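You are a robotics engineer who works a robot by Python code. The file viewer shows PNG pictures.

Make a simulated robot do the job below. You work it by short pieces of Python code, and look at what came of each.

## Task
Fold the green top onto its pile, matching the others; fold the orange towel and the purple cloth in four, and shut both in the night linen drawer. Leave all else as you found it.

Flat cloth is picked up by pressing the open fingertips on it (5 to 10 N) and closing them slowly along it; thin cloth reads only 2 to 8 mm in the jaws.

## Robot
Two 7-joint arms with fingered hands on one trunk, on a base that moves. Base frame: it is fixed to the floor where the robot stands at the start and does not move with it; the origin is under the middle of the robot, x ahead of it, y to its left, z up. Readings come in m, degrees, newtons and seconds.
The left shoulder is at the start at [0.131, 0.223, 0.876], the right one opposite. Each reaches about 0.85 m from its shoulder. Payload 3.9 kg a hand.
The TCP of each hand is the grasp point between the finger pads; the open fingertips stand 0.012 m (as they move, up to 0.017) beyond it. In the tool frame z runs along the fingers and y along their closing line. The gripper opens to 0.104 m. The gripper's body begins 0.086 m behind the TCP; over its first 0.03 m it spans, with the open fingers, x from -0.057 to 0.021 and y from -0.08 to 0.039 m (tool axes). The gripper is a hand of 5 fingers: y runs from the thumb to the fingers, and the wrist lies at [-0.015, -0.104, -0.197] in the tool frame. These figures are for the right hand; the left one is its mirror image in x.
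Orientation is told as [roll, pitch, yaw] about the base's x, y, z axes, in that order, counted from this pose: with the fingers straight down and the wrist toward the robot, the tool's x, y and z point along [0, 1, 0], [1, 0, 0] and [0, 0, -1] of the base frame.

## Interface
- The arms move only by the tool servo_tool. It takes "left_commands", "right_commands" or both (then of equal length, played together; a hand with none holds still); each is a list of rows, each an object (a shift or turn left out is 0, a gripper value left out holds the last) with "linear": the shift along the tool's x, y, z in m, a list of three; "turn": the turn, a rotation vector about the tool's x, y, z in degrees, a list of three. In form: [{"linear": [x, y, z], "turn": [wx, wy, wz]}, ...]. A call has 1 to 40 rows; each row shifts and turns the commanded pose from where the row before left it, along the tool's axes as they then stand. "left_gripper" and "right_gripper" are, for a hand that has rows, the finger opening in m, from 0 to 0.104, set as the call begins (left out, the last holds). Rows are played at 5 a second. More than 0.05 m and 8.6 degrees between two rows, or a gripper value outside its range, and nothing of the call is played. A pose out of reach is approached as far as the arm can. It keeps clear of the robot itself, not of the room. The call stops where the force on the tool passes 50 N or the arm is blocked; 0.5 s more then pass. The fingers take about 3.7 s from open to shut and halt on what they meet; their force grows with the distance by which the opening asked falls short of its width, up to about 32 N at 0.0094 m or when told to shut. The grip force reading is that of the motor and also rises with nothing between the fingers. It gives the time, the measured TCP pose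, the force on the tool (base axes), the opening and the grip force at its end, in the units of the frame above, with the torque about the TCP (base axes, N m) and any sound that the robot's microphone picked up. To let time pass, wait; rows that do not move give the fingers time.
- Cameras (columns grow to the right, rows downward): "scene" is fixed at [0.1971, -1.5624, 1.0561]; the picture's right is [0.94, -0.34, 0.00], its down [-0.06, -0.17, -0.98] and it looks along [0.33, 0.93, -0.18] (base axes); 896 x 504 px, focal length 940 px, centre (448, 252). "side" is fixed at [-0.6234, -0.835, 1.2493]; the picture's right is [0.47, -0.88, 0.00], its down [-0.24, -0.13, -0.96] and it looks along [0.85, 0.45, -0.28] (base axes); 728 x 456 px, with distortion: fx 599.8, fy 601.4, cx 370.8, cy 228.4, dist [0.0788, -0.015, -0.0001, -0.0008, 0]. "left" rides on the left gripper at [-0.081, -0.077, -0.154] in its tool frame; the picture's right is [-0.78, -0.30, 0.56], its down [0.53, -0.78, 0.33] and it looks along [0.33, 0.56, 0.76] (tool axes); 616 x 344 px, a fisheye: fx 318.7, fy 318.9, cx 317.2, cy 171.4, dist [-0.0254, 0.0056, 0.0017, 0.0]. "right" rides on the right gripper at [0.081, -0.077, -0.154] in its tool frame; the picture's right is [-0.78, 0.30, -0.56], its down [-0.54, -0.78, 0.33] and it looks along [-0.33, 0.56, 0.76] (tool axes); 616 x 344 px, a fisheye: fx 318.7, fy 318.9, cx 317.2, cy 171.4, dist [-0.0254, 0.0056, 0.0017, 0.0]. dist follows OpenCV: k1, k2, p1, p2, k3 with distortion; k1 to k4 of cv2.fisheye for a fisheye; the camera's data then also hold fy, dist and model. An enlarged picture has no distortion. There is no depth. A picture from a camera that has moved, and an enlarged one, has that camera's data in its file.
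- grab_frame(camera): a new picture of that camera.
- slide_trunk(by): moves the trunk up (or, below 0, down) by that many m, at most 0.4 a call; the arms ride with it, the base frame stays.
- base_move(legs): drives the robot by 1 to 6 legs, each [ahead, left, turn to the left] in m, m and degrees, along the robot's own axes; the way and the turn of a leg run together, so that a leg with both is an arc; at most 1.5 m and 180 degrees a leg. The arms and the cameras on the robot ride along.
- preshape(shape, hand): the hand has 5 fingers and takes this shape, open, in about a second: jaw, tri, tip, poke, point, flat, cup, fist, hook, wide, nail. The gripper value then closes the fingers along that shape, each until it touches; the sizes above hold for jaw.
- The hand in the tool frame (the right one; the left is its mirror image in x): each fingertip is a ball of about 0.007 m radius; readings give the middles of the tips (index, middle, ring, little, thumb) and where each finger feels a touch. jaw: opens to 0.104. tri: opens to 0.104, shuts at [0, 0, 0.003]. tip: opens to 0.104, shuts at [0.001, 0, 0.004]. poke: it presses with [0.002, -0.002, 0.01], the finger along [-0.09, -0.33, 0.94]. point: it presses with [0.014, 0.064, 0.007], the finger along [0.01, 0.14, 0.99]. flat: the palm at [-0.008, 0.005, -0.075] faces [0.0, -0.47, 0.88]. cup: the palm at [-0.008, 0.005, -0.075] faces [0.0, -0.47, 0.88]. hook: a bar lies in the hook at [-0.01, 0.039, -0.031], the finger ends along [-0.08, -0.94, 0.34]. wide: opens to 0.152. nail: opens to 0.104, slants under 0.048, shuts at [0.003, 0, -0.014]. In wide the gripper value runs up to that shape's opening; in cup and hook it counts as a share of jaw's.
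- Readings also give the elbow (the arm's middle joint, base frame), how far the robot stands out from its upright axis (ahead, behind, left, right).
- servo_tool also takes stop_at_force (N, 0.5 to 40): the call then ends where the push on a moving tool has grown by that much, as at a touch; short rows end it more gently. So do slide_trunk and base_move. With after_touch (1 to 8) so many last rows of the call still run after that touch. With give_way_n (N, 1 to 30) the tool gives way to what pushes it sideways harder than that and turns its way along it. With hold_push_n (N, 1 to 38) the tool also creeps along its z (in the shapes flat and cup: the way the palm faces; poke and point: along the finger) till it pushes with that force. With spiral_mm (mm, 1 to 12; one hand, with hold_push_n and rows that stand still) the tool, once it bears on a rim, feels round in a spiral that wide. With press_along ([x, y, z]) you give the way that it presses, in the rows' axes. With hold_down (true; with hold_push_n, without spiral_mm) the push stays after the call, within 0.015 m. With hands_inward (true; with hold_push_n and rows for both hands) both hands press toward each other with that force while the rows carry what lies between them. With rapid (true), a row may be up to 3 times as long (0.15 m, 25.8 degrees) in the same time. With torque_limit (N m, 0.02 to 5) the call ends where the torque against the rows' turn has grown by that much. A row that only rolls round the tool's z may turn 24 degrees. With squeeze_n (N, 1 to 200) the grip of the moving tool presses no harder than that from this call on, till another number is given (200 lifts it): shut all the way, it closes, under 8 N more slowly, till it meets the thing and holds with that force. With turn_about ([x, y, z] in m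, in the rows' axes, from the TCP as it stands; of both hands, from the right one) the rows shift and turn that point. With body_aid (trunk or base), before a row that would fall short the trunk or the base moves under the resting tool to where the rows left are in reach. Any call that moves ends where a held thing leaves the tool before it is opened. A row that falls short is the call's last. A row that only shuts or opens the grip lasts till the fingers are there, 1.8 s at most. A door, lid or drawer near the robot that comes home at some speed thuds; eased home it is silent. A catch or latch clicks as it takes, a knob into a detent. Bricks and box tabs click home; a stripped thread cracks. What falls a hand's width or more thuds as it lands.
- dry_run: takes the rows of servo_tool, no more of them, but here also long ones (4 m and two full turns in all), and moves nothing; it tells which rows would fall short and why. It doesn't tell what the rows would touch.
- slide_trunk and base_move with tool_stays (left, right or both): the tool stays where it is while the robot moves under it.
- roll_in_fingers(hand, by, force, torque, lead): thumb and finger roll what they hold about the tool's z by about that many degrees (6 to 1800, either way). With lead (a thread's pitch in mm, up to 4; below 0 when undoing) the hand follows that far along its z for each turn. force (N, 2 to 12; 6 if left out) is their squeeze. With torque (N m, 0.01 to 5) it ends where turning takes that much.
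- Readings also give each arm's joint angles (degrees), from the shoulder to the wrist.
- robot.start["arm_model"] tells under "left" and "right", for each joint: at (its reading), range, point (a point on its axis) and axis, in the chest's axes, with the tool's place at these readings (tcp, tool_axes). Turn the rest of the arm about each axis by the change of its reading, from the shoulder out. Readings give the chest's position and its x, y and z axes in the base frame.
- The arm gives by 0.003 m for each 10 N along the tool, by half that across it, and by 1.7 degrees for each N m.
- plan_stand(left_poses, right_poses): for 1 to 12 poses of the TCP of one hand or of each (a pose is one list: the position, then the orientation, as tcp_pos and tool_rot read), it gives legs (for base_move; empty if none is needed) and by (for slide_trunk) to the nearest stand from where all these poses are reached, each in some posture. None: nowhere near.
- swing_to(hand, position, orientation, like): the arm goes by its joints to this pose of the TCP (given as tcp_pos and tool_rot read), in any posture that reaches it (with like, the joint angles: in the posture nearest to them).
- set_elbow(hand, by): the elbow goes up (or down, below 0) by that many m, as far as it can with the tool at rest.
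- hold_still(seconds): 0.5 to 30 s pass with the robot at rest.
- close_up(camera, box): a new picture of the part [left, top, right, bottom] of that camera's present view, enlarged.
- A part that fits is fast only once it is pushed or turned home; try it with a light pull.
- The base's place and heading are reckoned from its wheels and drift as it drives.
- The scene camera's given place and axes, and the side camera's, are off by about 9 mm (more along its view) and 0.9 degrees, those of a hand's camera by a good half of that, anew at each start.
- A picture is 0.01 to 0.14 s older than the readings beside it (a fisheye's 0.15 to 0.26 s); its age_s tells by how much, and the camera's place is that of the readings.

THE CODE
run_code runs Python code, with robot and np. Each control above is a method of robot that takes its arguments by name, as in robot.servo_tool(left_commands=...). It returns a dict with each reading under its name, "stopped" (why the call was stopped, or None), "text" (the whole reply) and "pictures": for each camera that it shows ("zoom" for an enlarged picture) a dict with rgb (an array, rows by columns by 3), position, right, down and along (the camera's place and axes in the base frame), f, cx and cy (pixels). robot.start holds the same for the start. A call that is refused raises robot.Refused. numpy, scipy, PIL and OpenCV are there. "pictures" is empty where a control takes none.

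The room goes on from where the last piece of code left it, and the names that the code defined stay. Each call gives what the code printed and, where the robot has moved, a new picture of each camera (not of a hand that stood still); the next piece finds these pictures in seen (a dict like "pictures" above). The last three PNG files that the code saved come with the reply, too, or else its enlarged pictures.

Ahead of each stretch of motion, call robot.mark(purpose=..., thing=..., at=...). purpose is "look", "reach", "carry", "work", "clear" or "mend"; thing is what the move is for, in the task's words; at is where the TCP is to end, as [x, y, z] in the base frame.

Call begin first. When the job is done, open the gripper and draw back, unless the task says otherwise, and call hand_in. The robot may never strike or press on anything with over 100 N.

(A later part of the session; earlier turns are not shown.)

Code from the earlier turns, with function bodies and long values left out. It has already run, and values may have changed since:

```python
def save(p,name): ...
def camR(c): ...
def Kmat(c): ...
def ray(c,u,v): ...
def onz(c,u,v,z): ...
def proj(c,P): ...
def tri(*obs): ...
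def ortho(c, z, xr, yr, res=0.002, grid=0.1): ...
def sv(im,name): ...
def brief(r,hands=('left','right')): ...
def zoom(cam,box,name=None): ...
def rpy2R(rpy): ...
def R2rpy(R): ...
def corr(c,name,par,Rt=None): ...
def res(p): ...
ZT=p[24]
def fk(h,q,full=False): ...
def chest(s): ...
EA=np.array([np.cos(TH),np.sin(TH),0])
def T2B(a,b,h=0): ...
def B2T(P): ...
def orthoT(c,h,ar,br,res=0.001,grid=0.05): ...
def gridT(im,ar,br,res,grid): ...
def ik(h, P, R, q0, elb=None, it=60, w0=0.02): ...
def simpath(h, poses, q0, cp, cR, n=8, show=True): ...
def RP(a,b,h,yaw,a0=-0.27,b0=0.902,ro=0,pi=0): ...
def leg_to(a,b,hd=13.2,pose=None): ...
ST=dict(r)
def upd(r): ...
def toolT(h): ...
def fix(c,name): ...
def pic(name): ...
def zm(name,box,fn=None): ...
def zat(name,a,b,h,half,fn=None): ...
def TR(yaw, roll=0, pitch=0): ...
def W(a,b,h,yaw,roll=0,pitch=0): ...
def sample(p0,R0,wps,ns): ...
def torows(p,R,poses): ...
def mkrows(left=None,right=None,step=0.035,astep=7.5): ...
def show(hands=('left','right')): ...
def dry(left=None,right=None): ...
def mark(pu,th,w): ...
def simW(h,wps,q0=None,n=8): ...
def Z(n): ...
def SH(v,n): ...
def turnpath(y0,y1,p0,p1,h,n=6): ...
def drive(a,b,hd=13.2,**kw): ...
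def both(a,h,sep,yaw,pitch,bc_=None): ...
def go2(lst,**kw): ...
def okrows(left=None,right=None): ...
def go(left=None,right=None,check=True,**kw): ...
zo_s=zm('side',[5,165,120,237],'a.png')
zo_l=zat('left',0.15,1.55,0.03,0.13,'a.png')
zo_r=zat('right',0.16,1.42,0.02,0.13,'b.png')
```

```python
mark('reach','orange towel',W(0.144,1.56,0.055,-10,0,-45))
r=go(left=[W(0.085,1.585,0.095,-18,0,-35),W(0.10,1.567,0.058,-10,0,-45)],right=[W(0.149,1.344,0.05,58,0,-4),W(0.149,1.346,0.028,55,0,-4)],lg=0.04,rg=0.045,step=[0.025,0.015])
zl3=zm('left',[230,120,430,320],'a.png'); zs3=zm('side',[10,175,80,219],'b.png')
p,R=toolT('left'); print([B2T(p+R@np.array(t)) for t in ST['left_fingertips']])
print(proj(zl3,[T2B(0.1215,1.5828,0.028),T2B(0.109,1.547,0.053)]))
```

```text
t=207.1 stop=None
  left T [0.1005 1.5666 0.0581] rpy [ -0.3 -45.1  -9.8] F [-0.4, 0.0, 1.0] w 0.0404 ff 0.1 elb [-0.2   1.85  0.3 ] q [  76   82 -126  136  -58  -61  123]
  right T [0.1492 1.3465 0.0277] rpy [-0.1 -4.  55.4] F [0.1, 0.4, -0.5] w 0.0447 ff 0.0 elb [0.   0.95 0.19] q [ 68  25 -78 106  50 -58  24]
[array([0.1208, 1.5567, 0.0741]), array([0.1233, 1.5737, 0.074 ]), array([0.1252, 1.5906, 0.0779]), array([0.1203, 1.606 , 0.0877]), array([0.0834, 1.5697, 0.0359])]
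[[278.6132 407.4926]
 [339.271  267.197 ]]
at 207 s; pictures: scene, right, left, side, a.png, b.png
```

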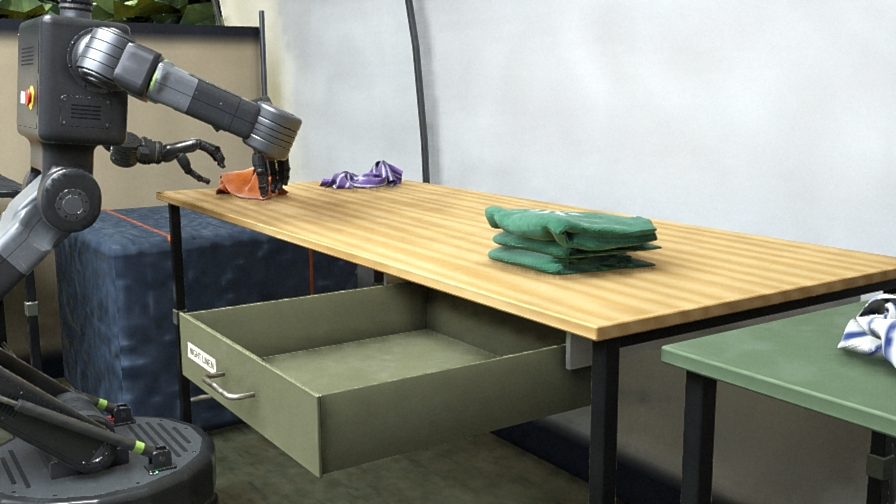

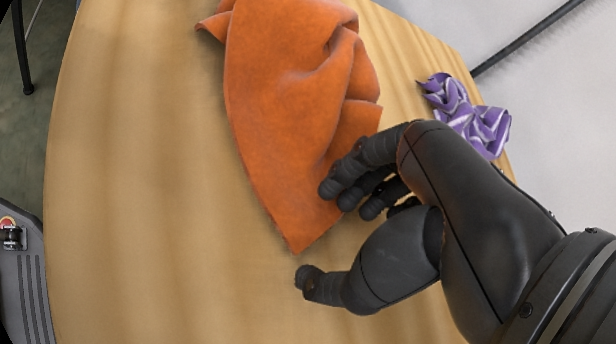

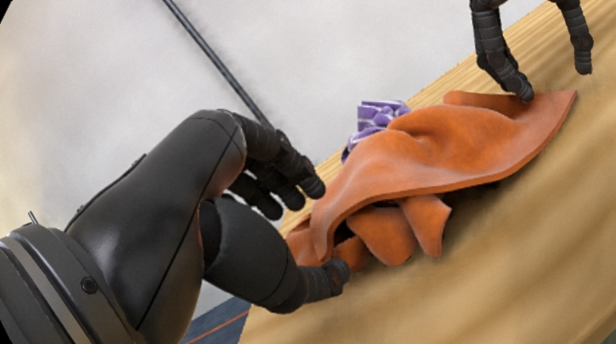

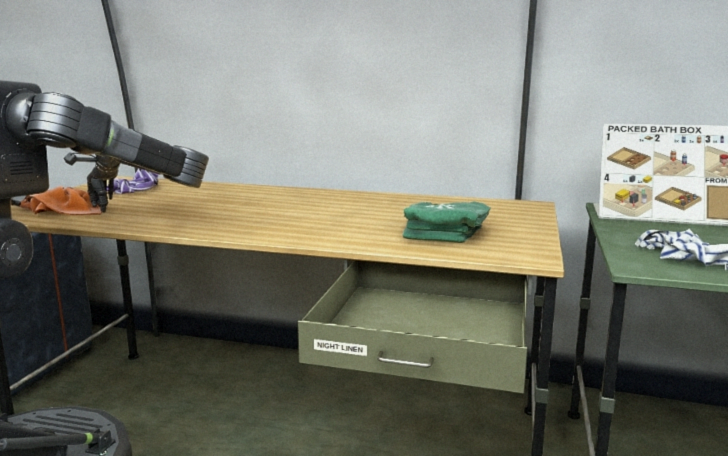

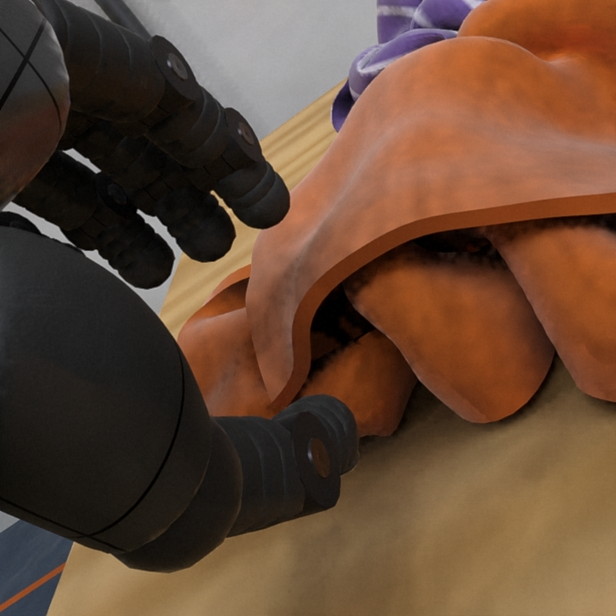

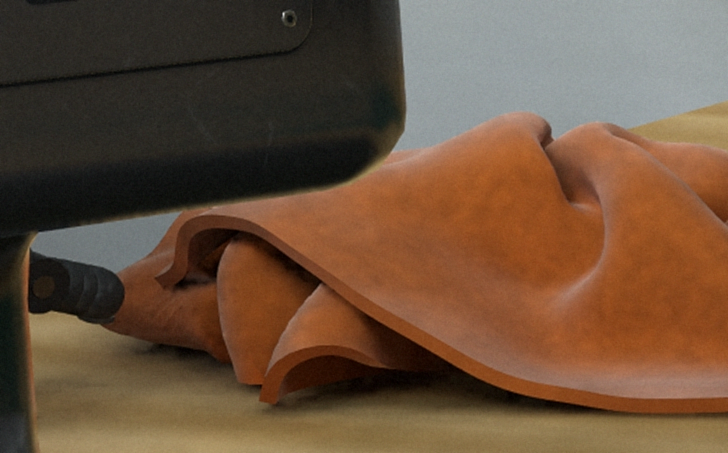

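```python
o,d=ray(zl3,335,322); ta=(0.12-B2T(o)[0])/(d@EA); print(B2T(o+ta*d))
r=go(left=[W(0.142,1.560,0.059,-10,0,-45)],step=0.008)
mark('work','orange towel',W(0.139,1.56,0.055,-10,0,-45))
r=upd(robot.servo_tool(left_commands=SH([0,-0.007,0],7)+Z(2),left_gripper=0.0)); show(['left'])
zl3=zm('left',[230,120,430,320],'a.png'); zs3=zm('side',[10,175,80,219],'b.png')
```

```text
[0.12   1.558  0.0388]
t=208.9 stop=None
  left T [0.1425 1.56   0.0595] rpy [ -0.1 -44.9  -9.9] F [-0.6, -0.2, 0.8] w 0.0404 ff 0.0 elb [-0.18  1.84  0.29] q [  78   77 -122  132  -50  -58  122]
t=211.0 stop=None
  left T [0.1376 1.5612 0.0537] rpy [ -0.1 -44.9  -9.9] F [-0.4, -0.2, 1.0] w 0.0 ff 32.2 elb [-0.18  1.84  0.29] q [  77   77 -122  131  -52  -59  123]
at 211 s; pictures: scene, left, side, a.png, b.png
```

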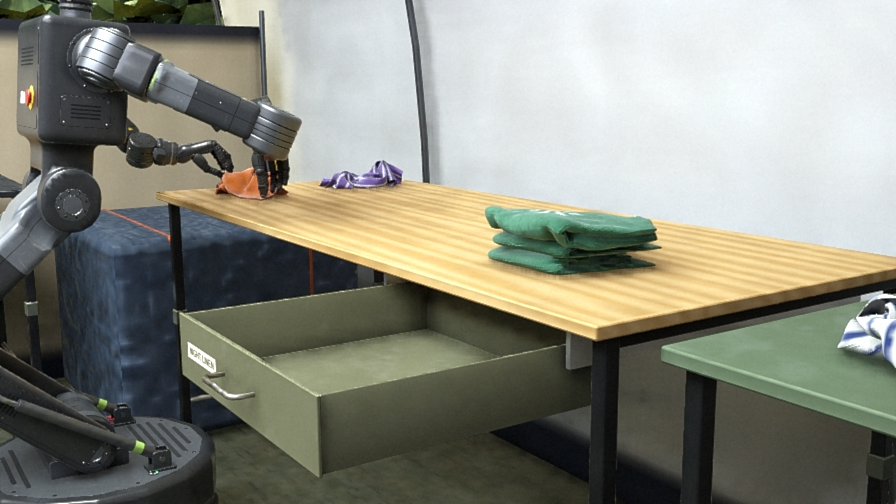

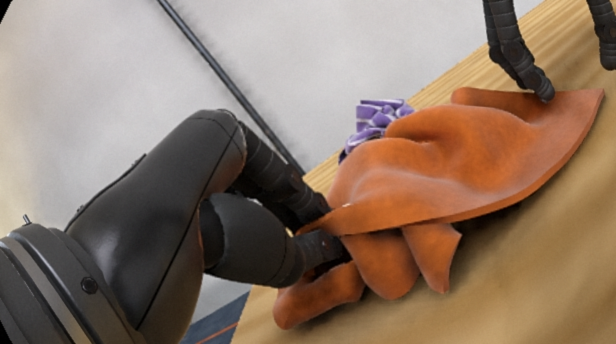

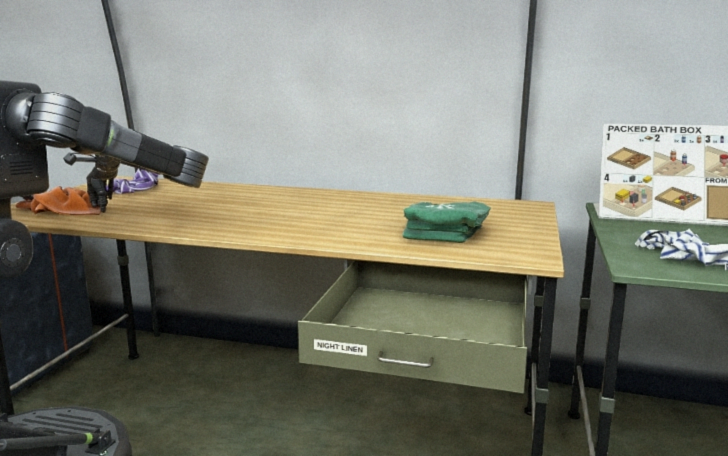

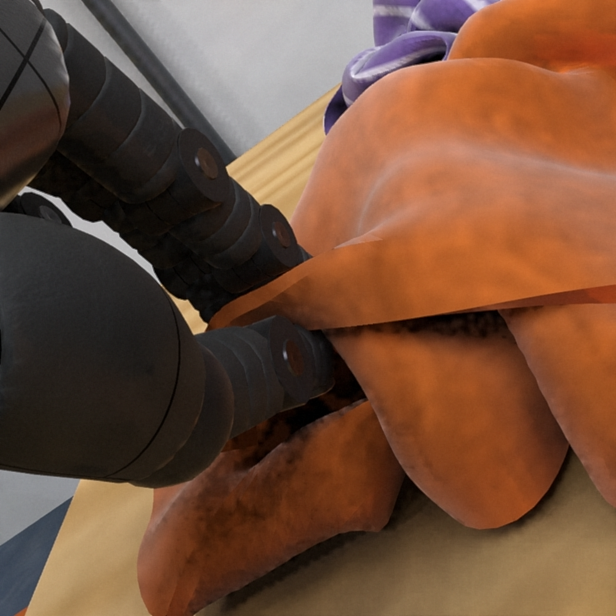

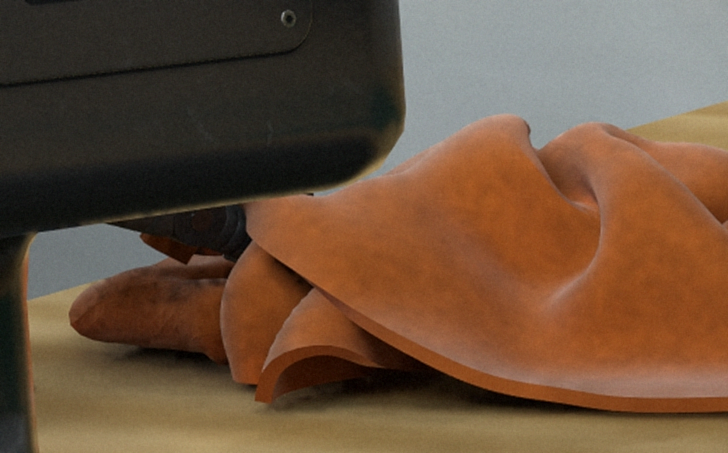

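```python
r=upd(robot.servo_tool(right_commands=Z(8),hold_push_n=7)); show(['right']); print(r.get('right_touch'),r['right_moment'])
r=upd(robot.servo_tool(right_commands=SH([0,0.012,0.002],8)+Z(3),right_gripper=0.0,hold_push_n=7)); show(['right']); print(r['right_fingertips'])
zm('right',[230,150,390,310],'a.png'); zat('left',0.155,1.36,0.01,0.07,'b.png');
```

```text
t=213.2 stop=None
  right T [0.1494 1.3479 0.0176] rpy [-0.2 -3.8 55.4] F [0.8, -0.8, 7.8] w 0.0454 ff 0.1 elb [0.   0.95 0.19] q [ 67  25 -78 105  49 -58  24]
[None, None, None, None, [0.0027, -0.0352, 0.012]] [-0.24, 0.15, 0.05]
t=216.0 stop=None
  right T [0.1571 1.3581 0.0169] rpy [-0.3 -4.5 55. ] F [0.6, 0.1, 6.3] w 0.0 ff 32.0 elb [0.   0.96 0.19] q [ 67  23 -78 103  48 -57  24]
[[0.007, 0.0024, 0.0037], [-0.0116, -0.0007, 0.0029], [-0.0279, -0.0007, 0.0005], [-0.0421, 0.0016, -0.0134], [-0.0018, -0.0002, 0.0022]]
at 216 s; pictures: scene, right, side, a.png, b.png
```

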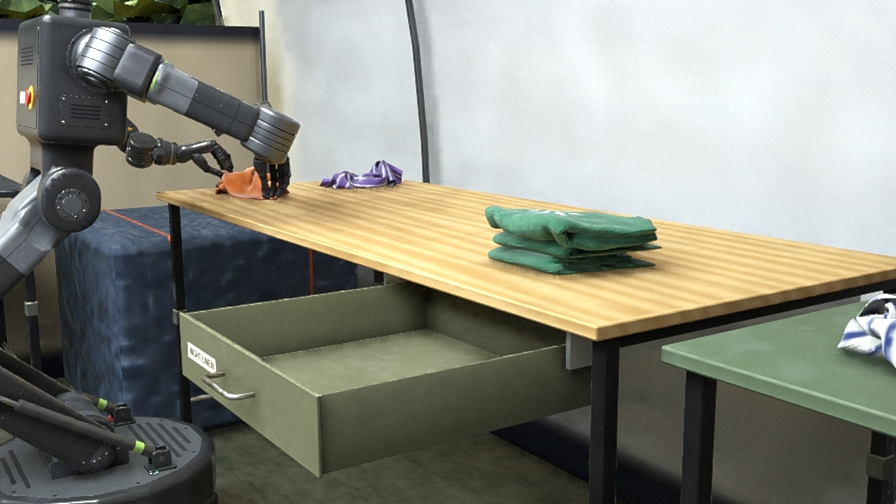

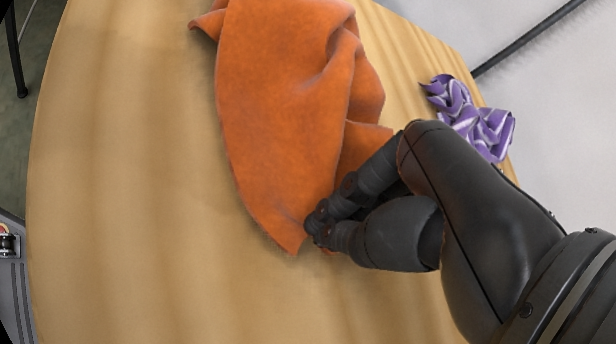

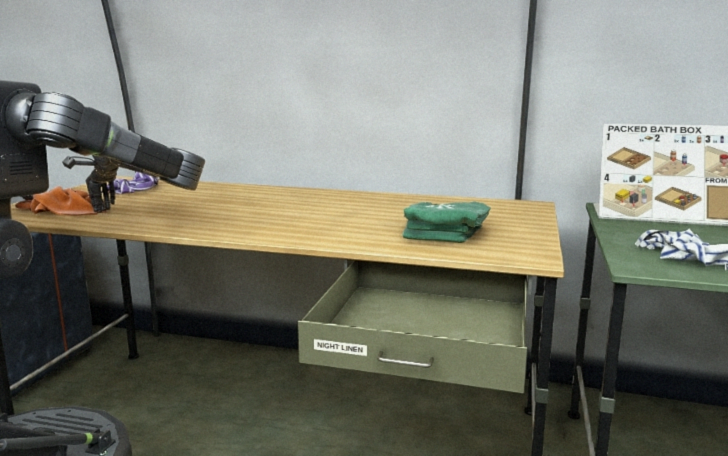

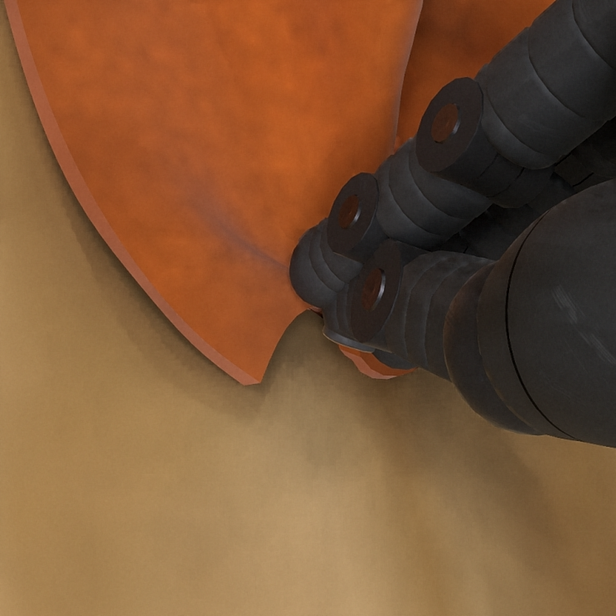

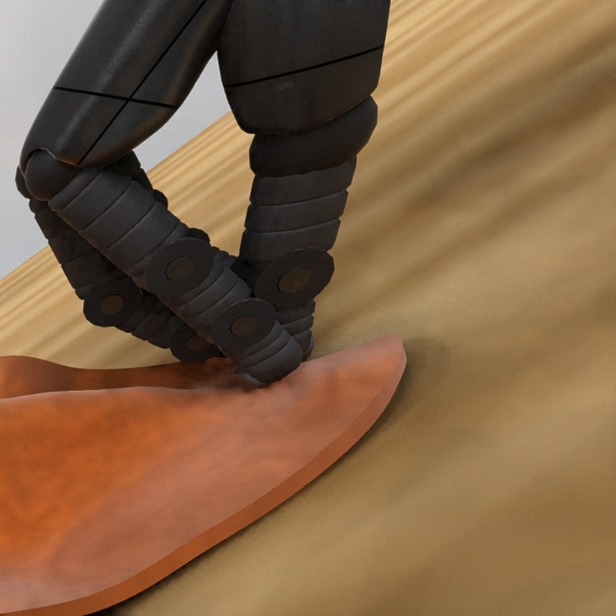

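```python
c=zm('right',[230,150,390,310])
for uv in((255,383),(150,290),(60,150),(305,310)): print(B2T(onz(c,*uv,ZT+0.005)))
mark('mend','orange towel',W(0.14,1.375,0.02,30))
r=go(right=[W(0.157,1.358,0.035,52,0,-4),W(0.15,1.365,0.045,40,0,-5),W(0.14,1.37,0.045,28,0,-6),W(0.14,1.37,0.04,28,0,-6)],rg=0.05,step=0.007)
c=zm('right',[200,110,420,330],'a.png')
sv(orthoT(c,0.005,(0.07,0.25),(1.29,1.47),0.0003,0.02),'b.png')
zat('left',0.14,1.39,0.01,0.09,'c.png');
```

```text
[0.1429 1.3461 0.005 ]
[0.1269 1.3639 0.005 ]
[0.1155 1.3885 0.005 ]
[0.1565 1.3568 0.005 ]
t=218.2 stop=None
  right T [0.1393 1.3691 0.0363] rpy [-0.2 -5.6 28.1] F [0.2, 0.3, -0.2] w 0.0498 ff 0.0 elb [0.   1.   0.16] q [ 63  16 -76 111  25 -81  58]
at 218 s; pictures: scene, right, side, a.png, b.png, c.png
```

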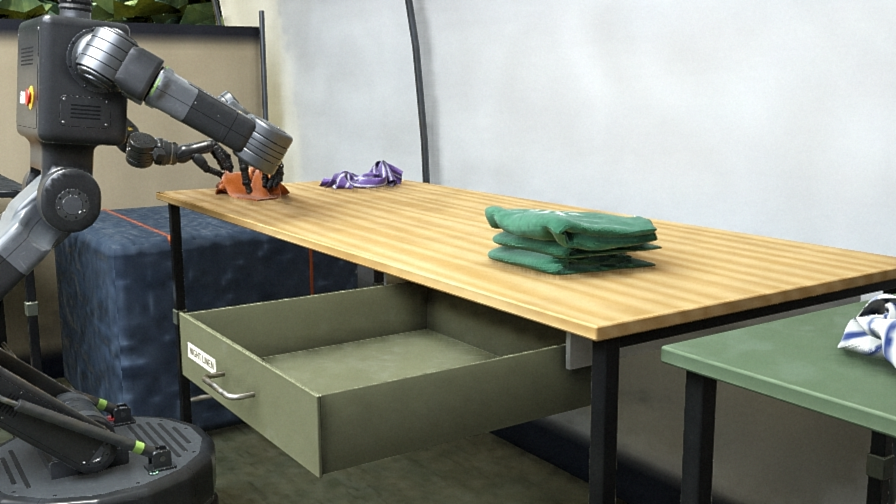

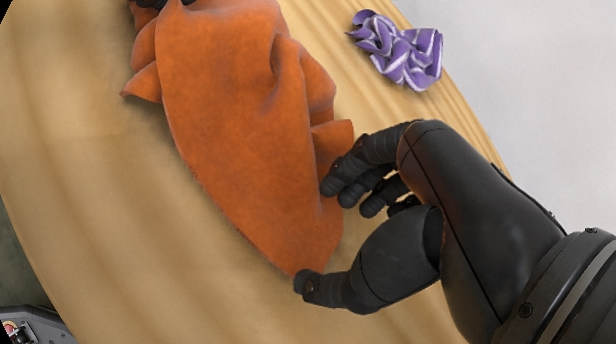

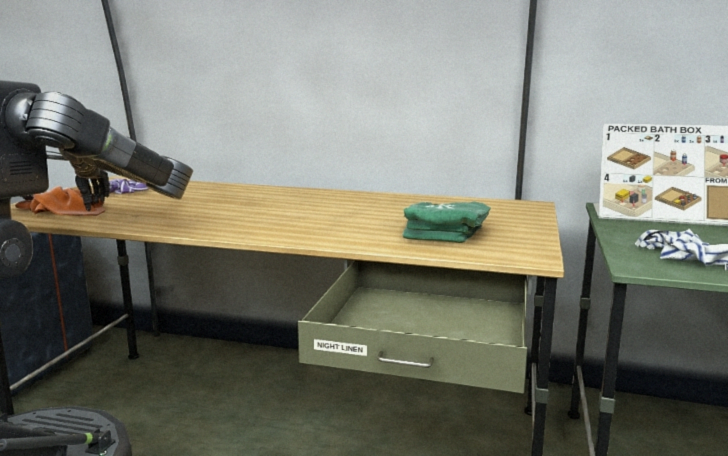

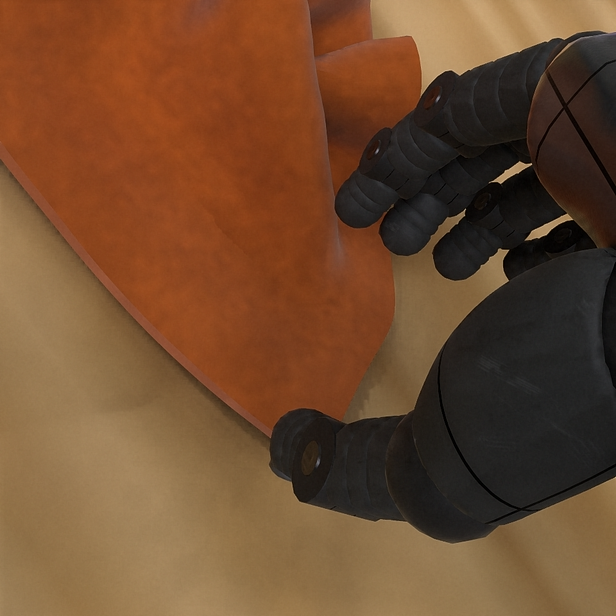

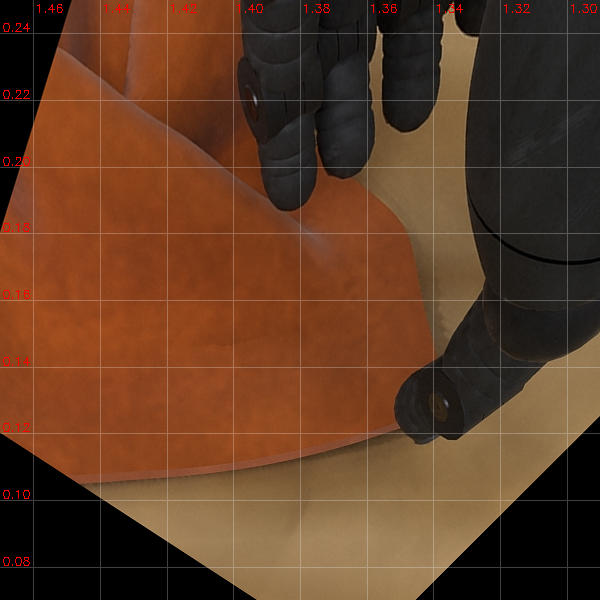

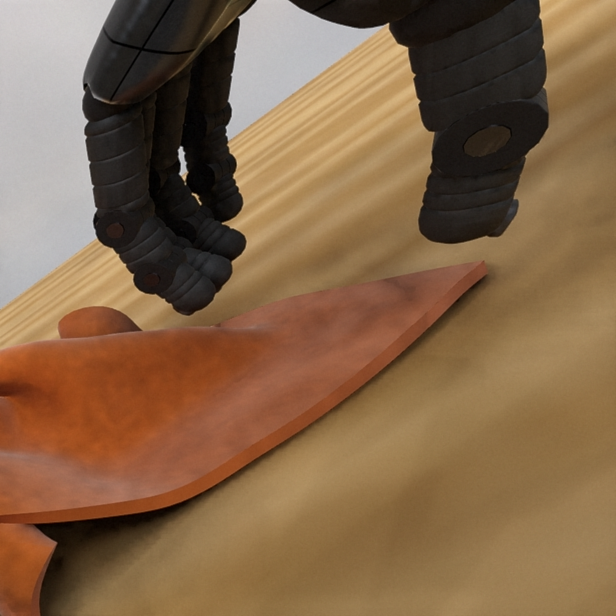

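```python
r=go(right=[W(0.131,1.369,0.024,18,0,-2)],step=0.006,astep=4)
r=upd(robot.servo_tool(right_commands=Z(7),hold_push_n=8)); show(['right']); print(r.get('right_touch'),r['right_moment'])
r=upd(robot.servo_tool(right_commands=SH([0,0.012,0.001],8)+Z(3),right_gripper=0.0,hold_push_n=8)); show(['right']); print(r['right_fingertips'])
zm('right',[230,150,390,310],'a.png'); zat('left',0.14,1.37,0.01,0.07,'b.png');
```

```text
t=219.2 stop=None
  right T [0.1311 1.3689 0.0238] rpy [ 0.3 -2.1 18.1] F [-0.1, 0.1, -0.3] w 0.0498 ff 0.0 elb [0.   1.02 0.15] q [ 62  12 -77 110  23 -89  66]
t=221.3 stop=None
  right T [0.1315 1.37   0.0162] rpy [ 0.4 -2.6 18.2] F [0.1, -0.9, 6.6] w 0.0498 ff 0.0 elb [0.   1.02 0.15] q [ 61  13 -77 109  22 -88  66]
[None, None, None, None, [0.004, -0.037, 0.011]] [-0.03, -0.01, 0.0]
t=224.0 stop=None
  right T [0.1434 1.3744 0.0175] rpy [ 0.4 -2.6 18.1] F [1.2, 0.8, 8.5] w 0.0 ff 32.1 elb [0.   1.03 0.15] q [ 61  12 -77 106  22 -86  65]
[[0.0054, 0.0051, 0.0051], [-0.0109, 0.0054, 0.0036], [-0.0278, 0.0004, 0.0016], [-0.0425, 0.0009, -0.0115], [-0.0003, -0.0096, 0.0046]]
at 224 s; pictures: scene, right, side, a.png, b.png
```

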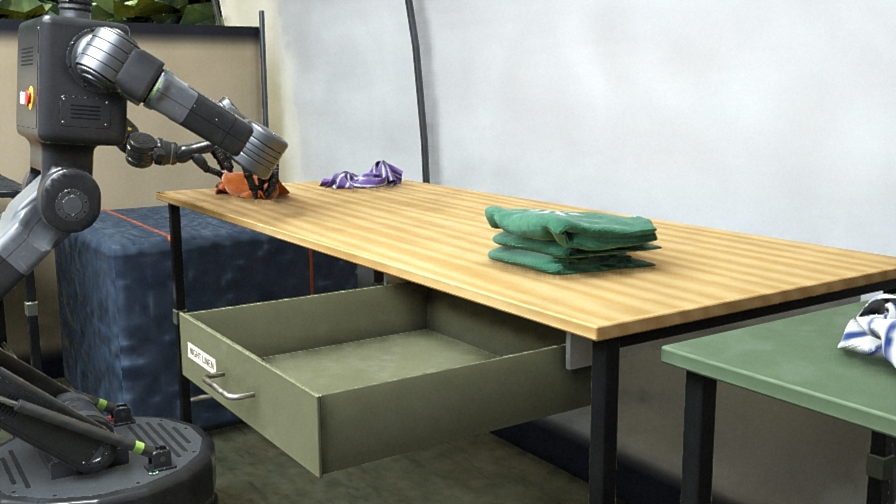

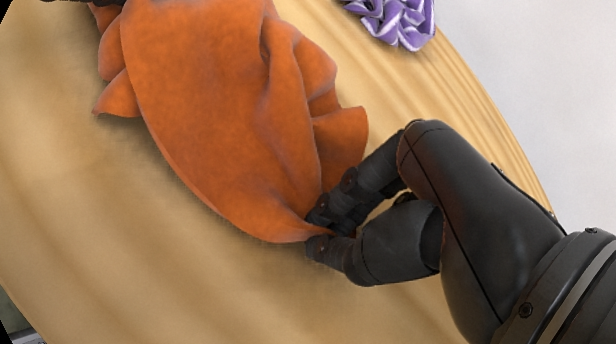

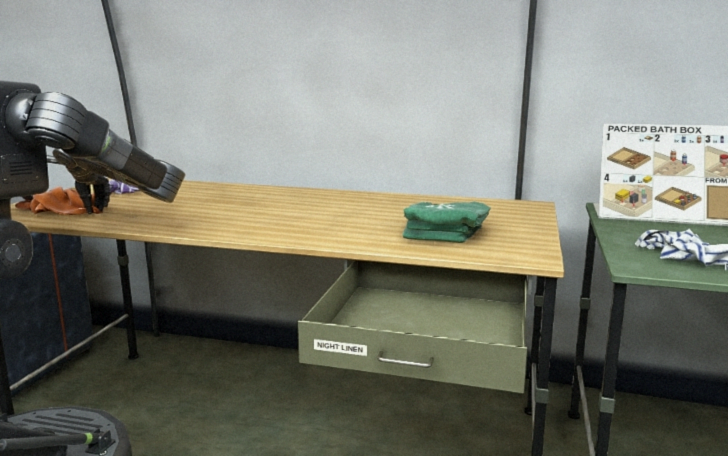

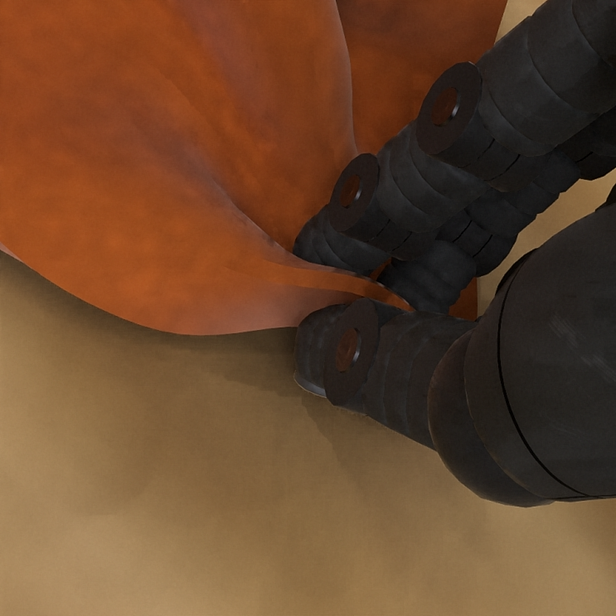

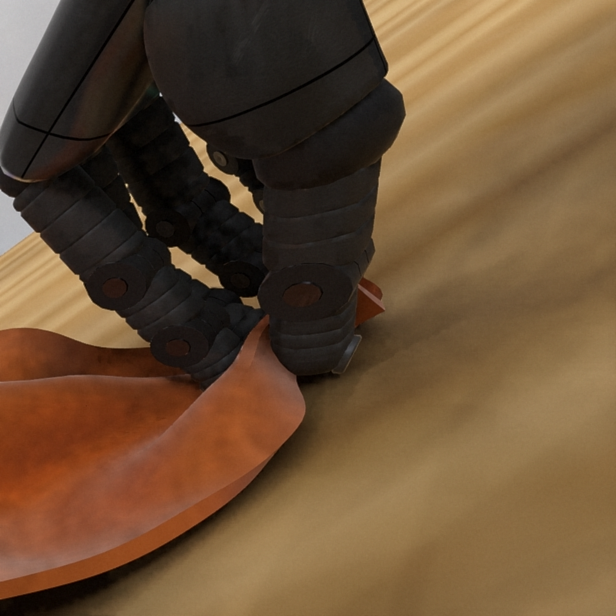

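```python
mark('work','orange towel',W(0.22,1.38,0.40,0))
r=go2([(W(0.15,1.562,0.10,-12,0,-40),W(0.15,1.366,0.075,18,0,-8)),both(0.20,0.22,0.205,16,-28,1.44),both(0.24,0.38,0.207,16,-30,1.38)],step=0.022)
zat('scene',0.24,1.38,0.2,0.42,'a.png'); zat('side',0.24,1.38,0.2,0.4,'b.png');
```

```text
t=228.5 stop=None
  left T [0.241  1.4817 0.3796] rpy [  0.1 -29.8 -16.2] F [-0.7, -0.1, 0.2] w 0.0 ff 32.0 elb [-0.1   1.79  0.44] q [131  59 -99 117  64 -54  56]
  right T [0.2427 1.2774 0.3748] rpy [ -0.4 -29.1  16.1] F [0.4, 0.0, -1.4] w 0.0 ff 31.8 elb [0.04 0.97 0.32] q [ 91  22 -51 110  38 -92  51]
at 229 s; pictures: scene, right, left, side, a.png, b.png
```

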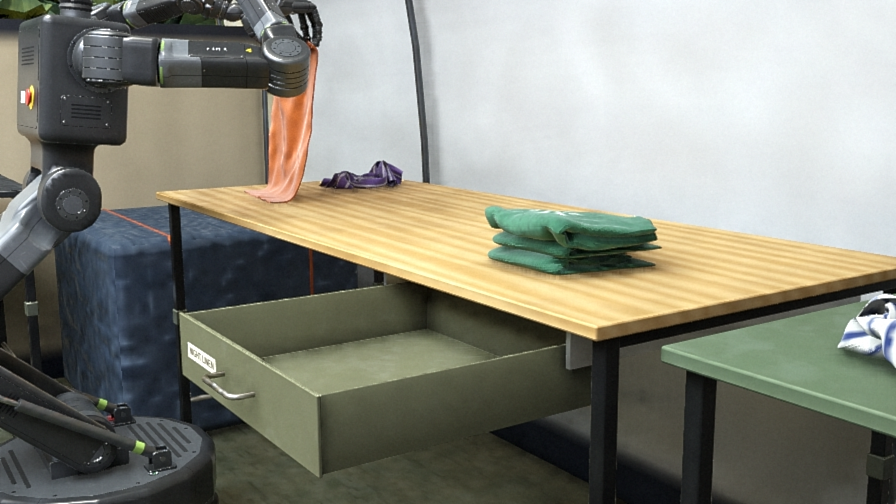

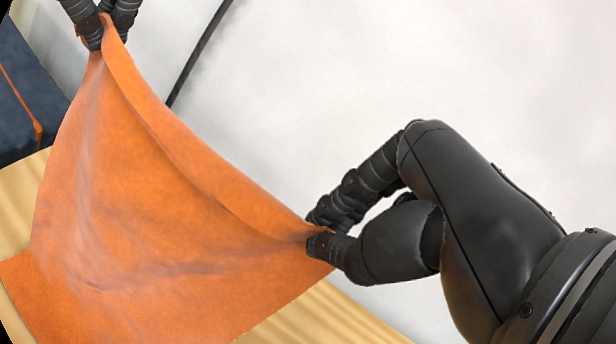

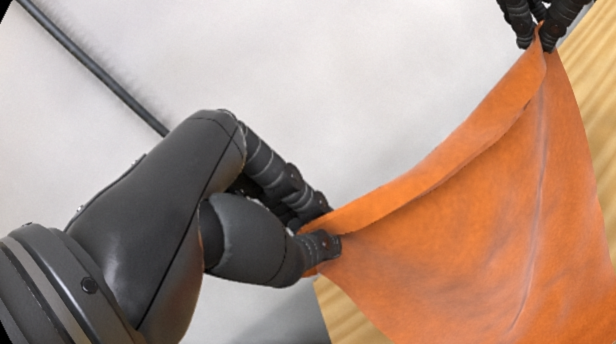

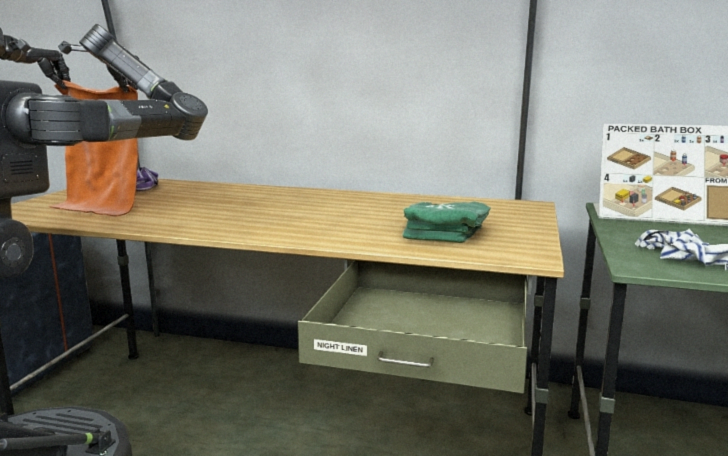

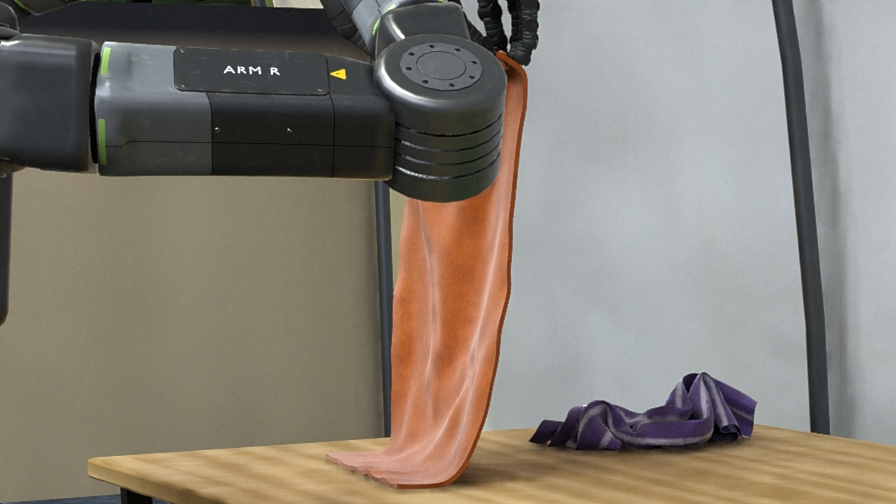

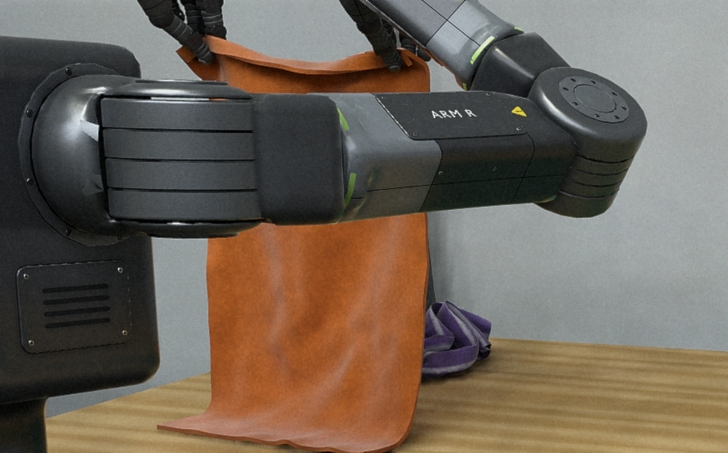

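```python
za=zat('scene',0.2,1.40,0.03,0.2,'a.png'); zb=zat('side',0.2,1.40,0.03,0.22,'b.png')
sv(np.hstack([orthoT(zm('right',[0,200,150,344]),0.004,(0.0,0.4),(1.2,1.65),0.0008),orthoT(zm('left',[460,200,616,344]),0.004,(0.0,0.4),(1.2,1.65),0.0008)]),'c.png')
```

```text
at 230 s; pictures: a.png, b.png, c.png
```

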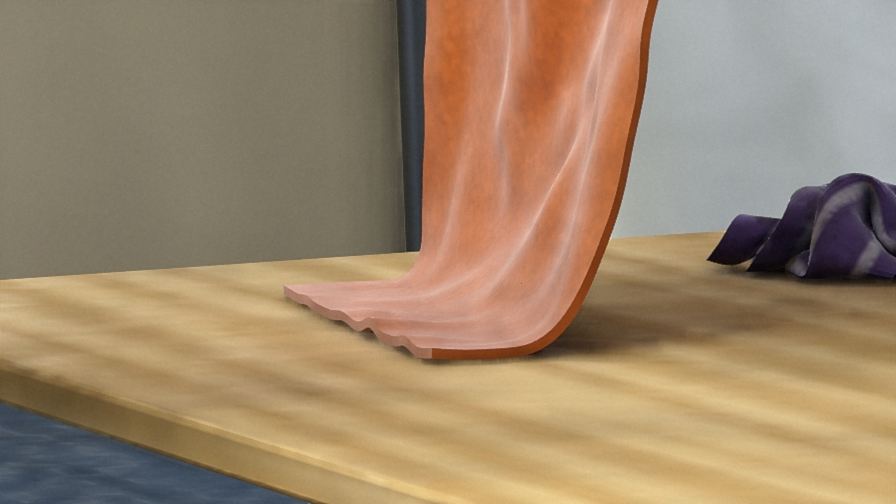

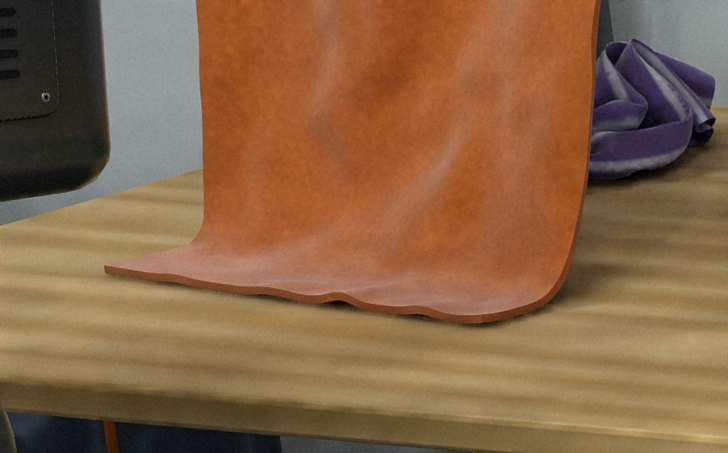

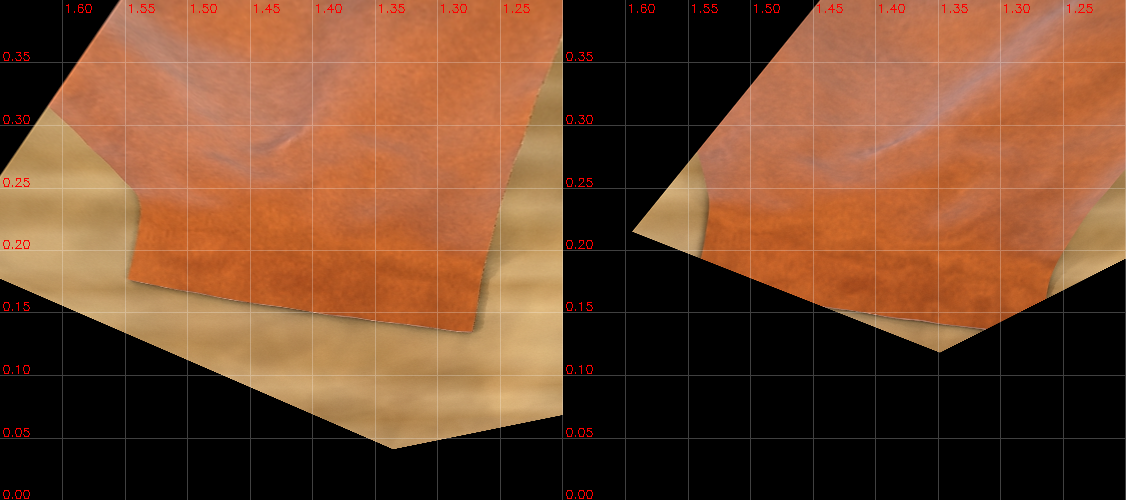

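```python
mark('carry','orange towel',W(0.12,0.97,0.48,0))
r=go2([both(0.21,0.45,0.211,16,-30,1.36),both(0.15,0.48,0.213,18,-30,1.32)],step=0.018)
r=drive(-0.31,0.95); show()
zat('scene',0.14,0.97,0.22,0.5,'a.png'); zat('side',0.14,0.97,0.22,0.45,'b.png');
```

```text
t=232.7 stop=None
  left T [0.1485 1.4267 0.4798] rpy [ -0.1 -30.  -17.8] F [-0.3, -1.1, 0.0] w 0.0 ff 32.3 elb [-0.12  1.77  0.5 ] q [145  52 -91 119  80 -68  59]
  right T [0.148  1.2129 0.4792] rpy [ -0.1 -30.2  18. ] F [0.7, 0.9, -1.4] w 0.0 ff 32.0 elb [0.01 0.91 0.4 ] q [ 106   32  -43  118   60 -101   53]
base [-0.3148  0.9494] 13.4 None
t=235.7 stop=None
  left T [0.1347 1.0779 0.48  ] rpy [  0.3 -30.2 -17.4] F [-0.4, -1.2, 0.0] w 0.0 ff 31.6 elb [-0.14  1.42  0.5 ] q [145  52 -91 119  80 -68  59]
  right T [0.1363 0.8643 0.4791] rpy [  0.  -30.2  18.6] F [0.4, 0.8, -1.4] w 0.0 ff 31.8 elb [0.   0.56 0.4 ] q [ 106   32  -43  118   60 -101   53]
at 237 s; pictures: scene, right, left, side, a.png, b.png
```

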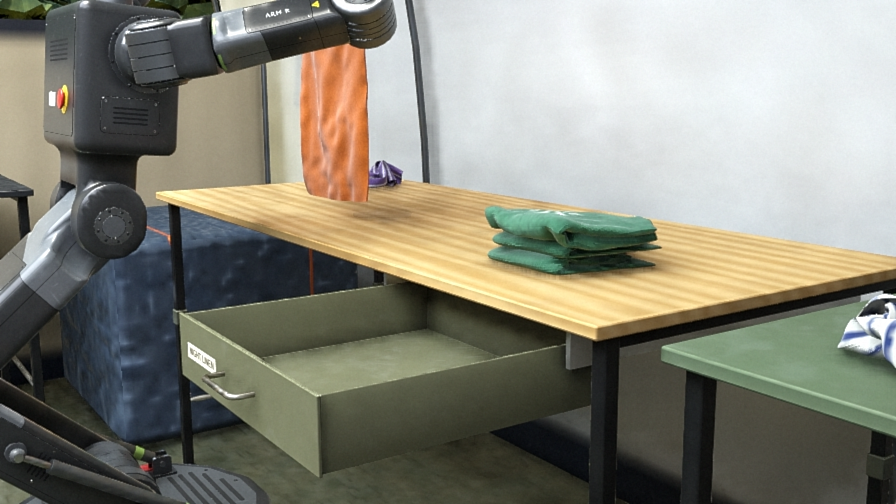

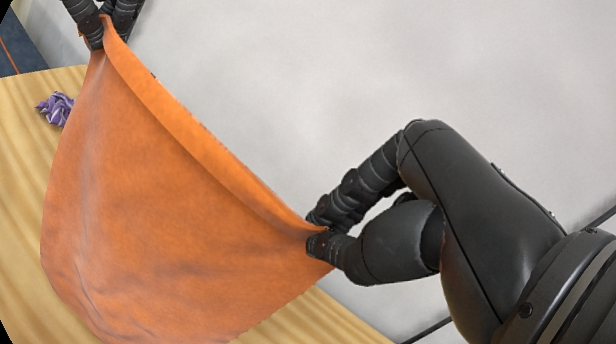

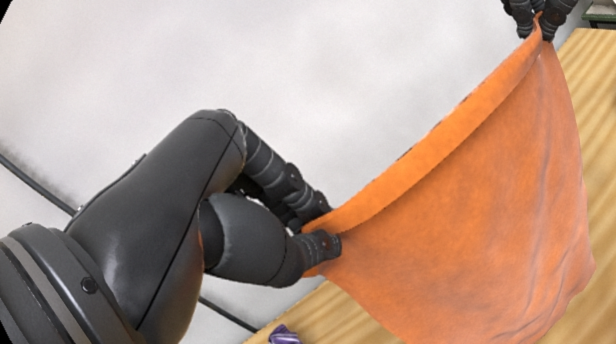

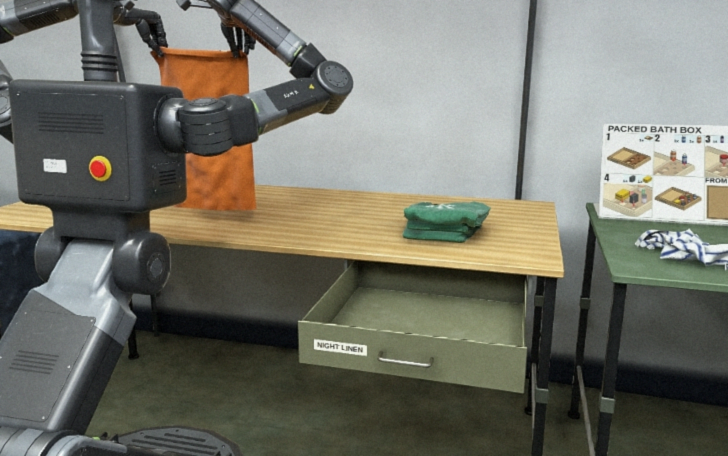

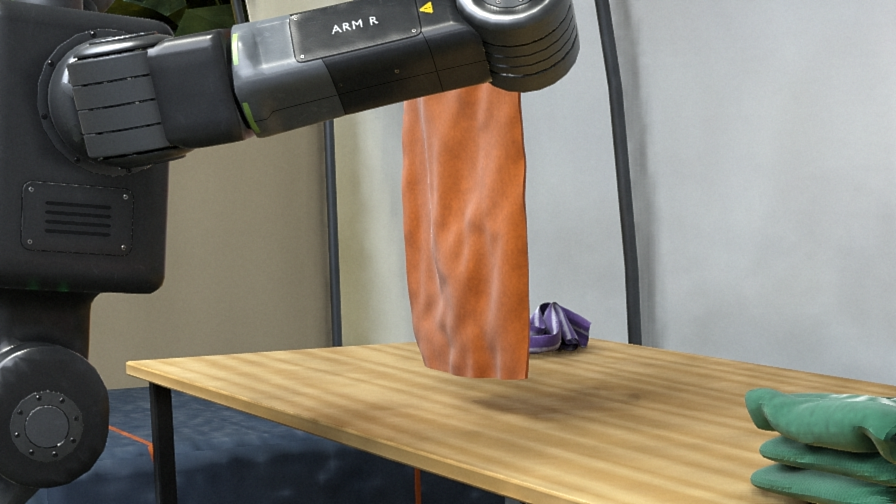

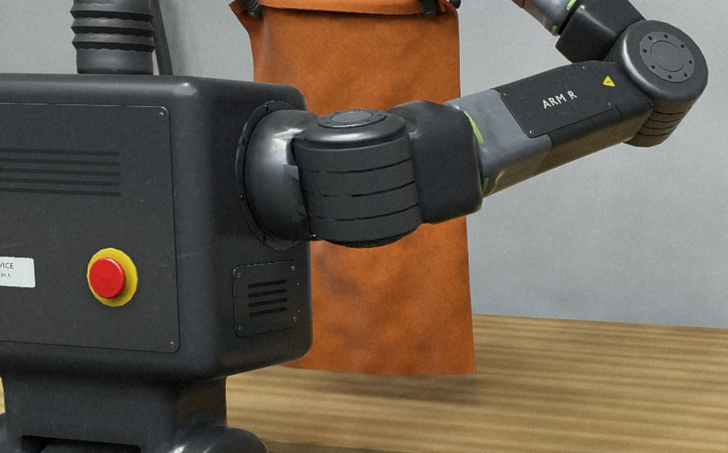

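```python
za=zat('scene',0.14,0.97,0.22,0.5); zb=zat('side',0.14,0.97,0.22,0.45)
P,e=tri((za,528,379),(zb,477,373)); print(B2T(P),e)
```

```text
[0.1609 0.838  0.049 ] [0.001, 0.001]
at 237 s; pictures: 336_zoom.png, 338_zoom.png
```

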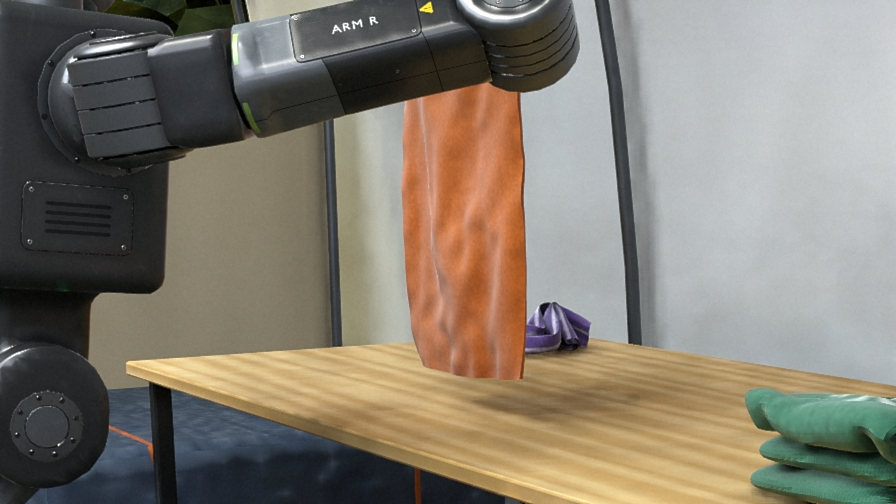

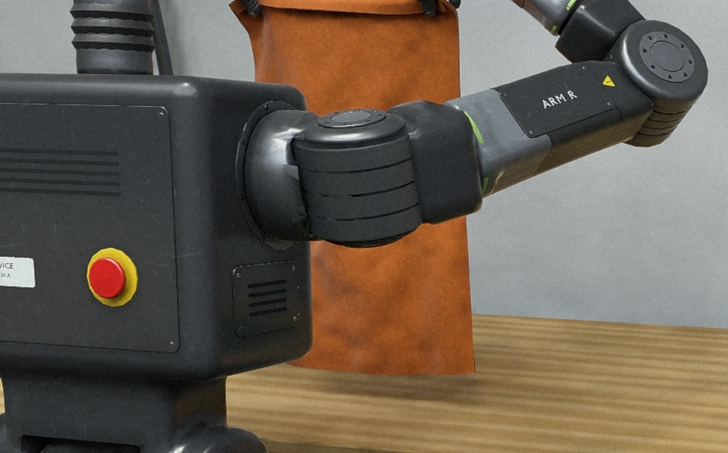

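```python
bc=0.971; sp=0.213
mark('work','orange towel',W(0.365,bc,0.22,0))
r=go2([both(0.125,0.447,sp,18,-30),both(0.16,0.415,sp,18,-28),both(0.22,0.37,sp,17,-24),both(0.37,0.225,sp,14,-14)],step=0.016)
zat('scene',0.25,0.97,0.1,0.3,'a.png'); zat('side',0.25,0.97,0.1,0.3,'b.png');
sv(np.hstack([orthoT(pic('left'),0.004,(0.05,0.45),(0.78,1.18),0.0007),orthoT(pic('right'),0.004,(0.05,0.45),(0.78,1.18),0.0007)]),'c.png')
```

```text
t=242.9 stop=None
  left T [0.3693 1.078  0.2247] rpy [ -0.2 -14.1 -13.8] F [-0.2, -1.2, 0.5] w 0.0 ff 32.3 elb [-0.    1.33  0.41] q [ 111   33 -104   80   69  -46   48]
  right T [0.3698 0.865  0.2245] rpy [ -0.3 -14.   14.3] F [-0.1, 0.9, -0.8] w 0.0 ff 32.5 elb [0.03 0.61 0.28] q [ 84  23 -59  78  44 -70  34]
at 244 s; pictures: scene, right, left, side, a.png, b.png, c.png
```

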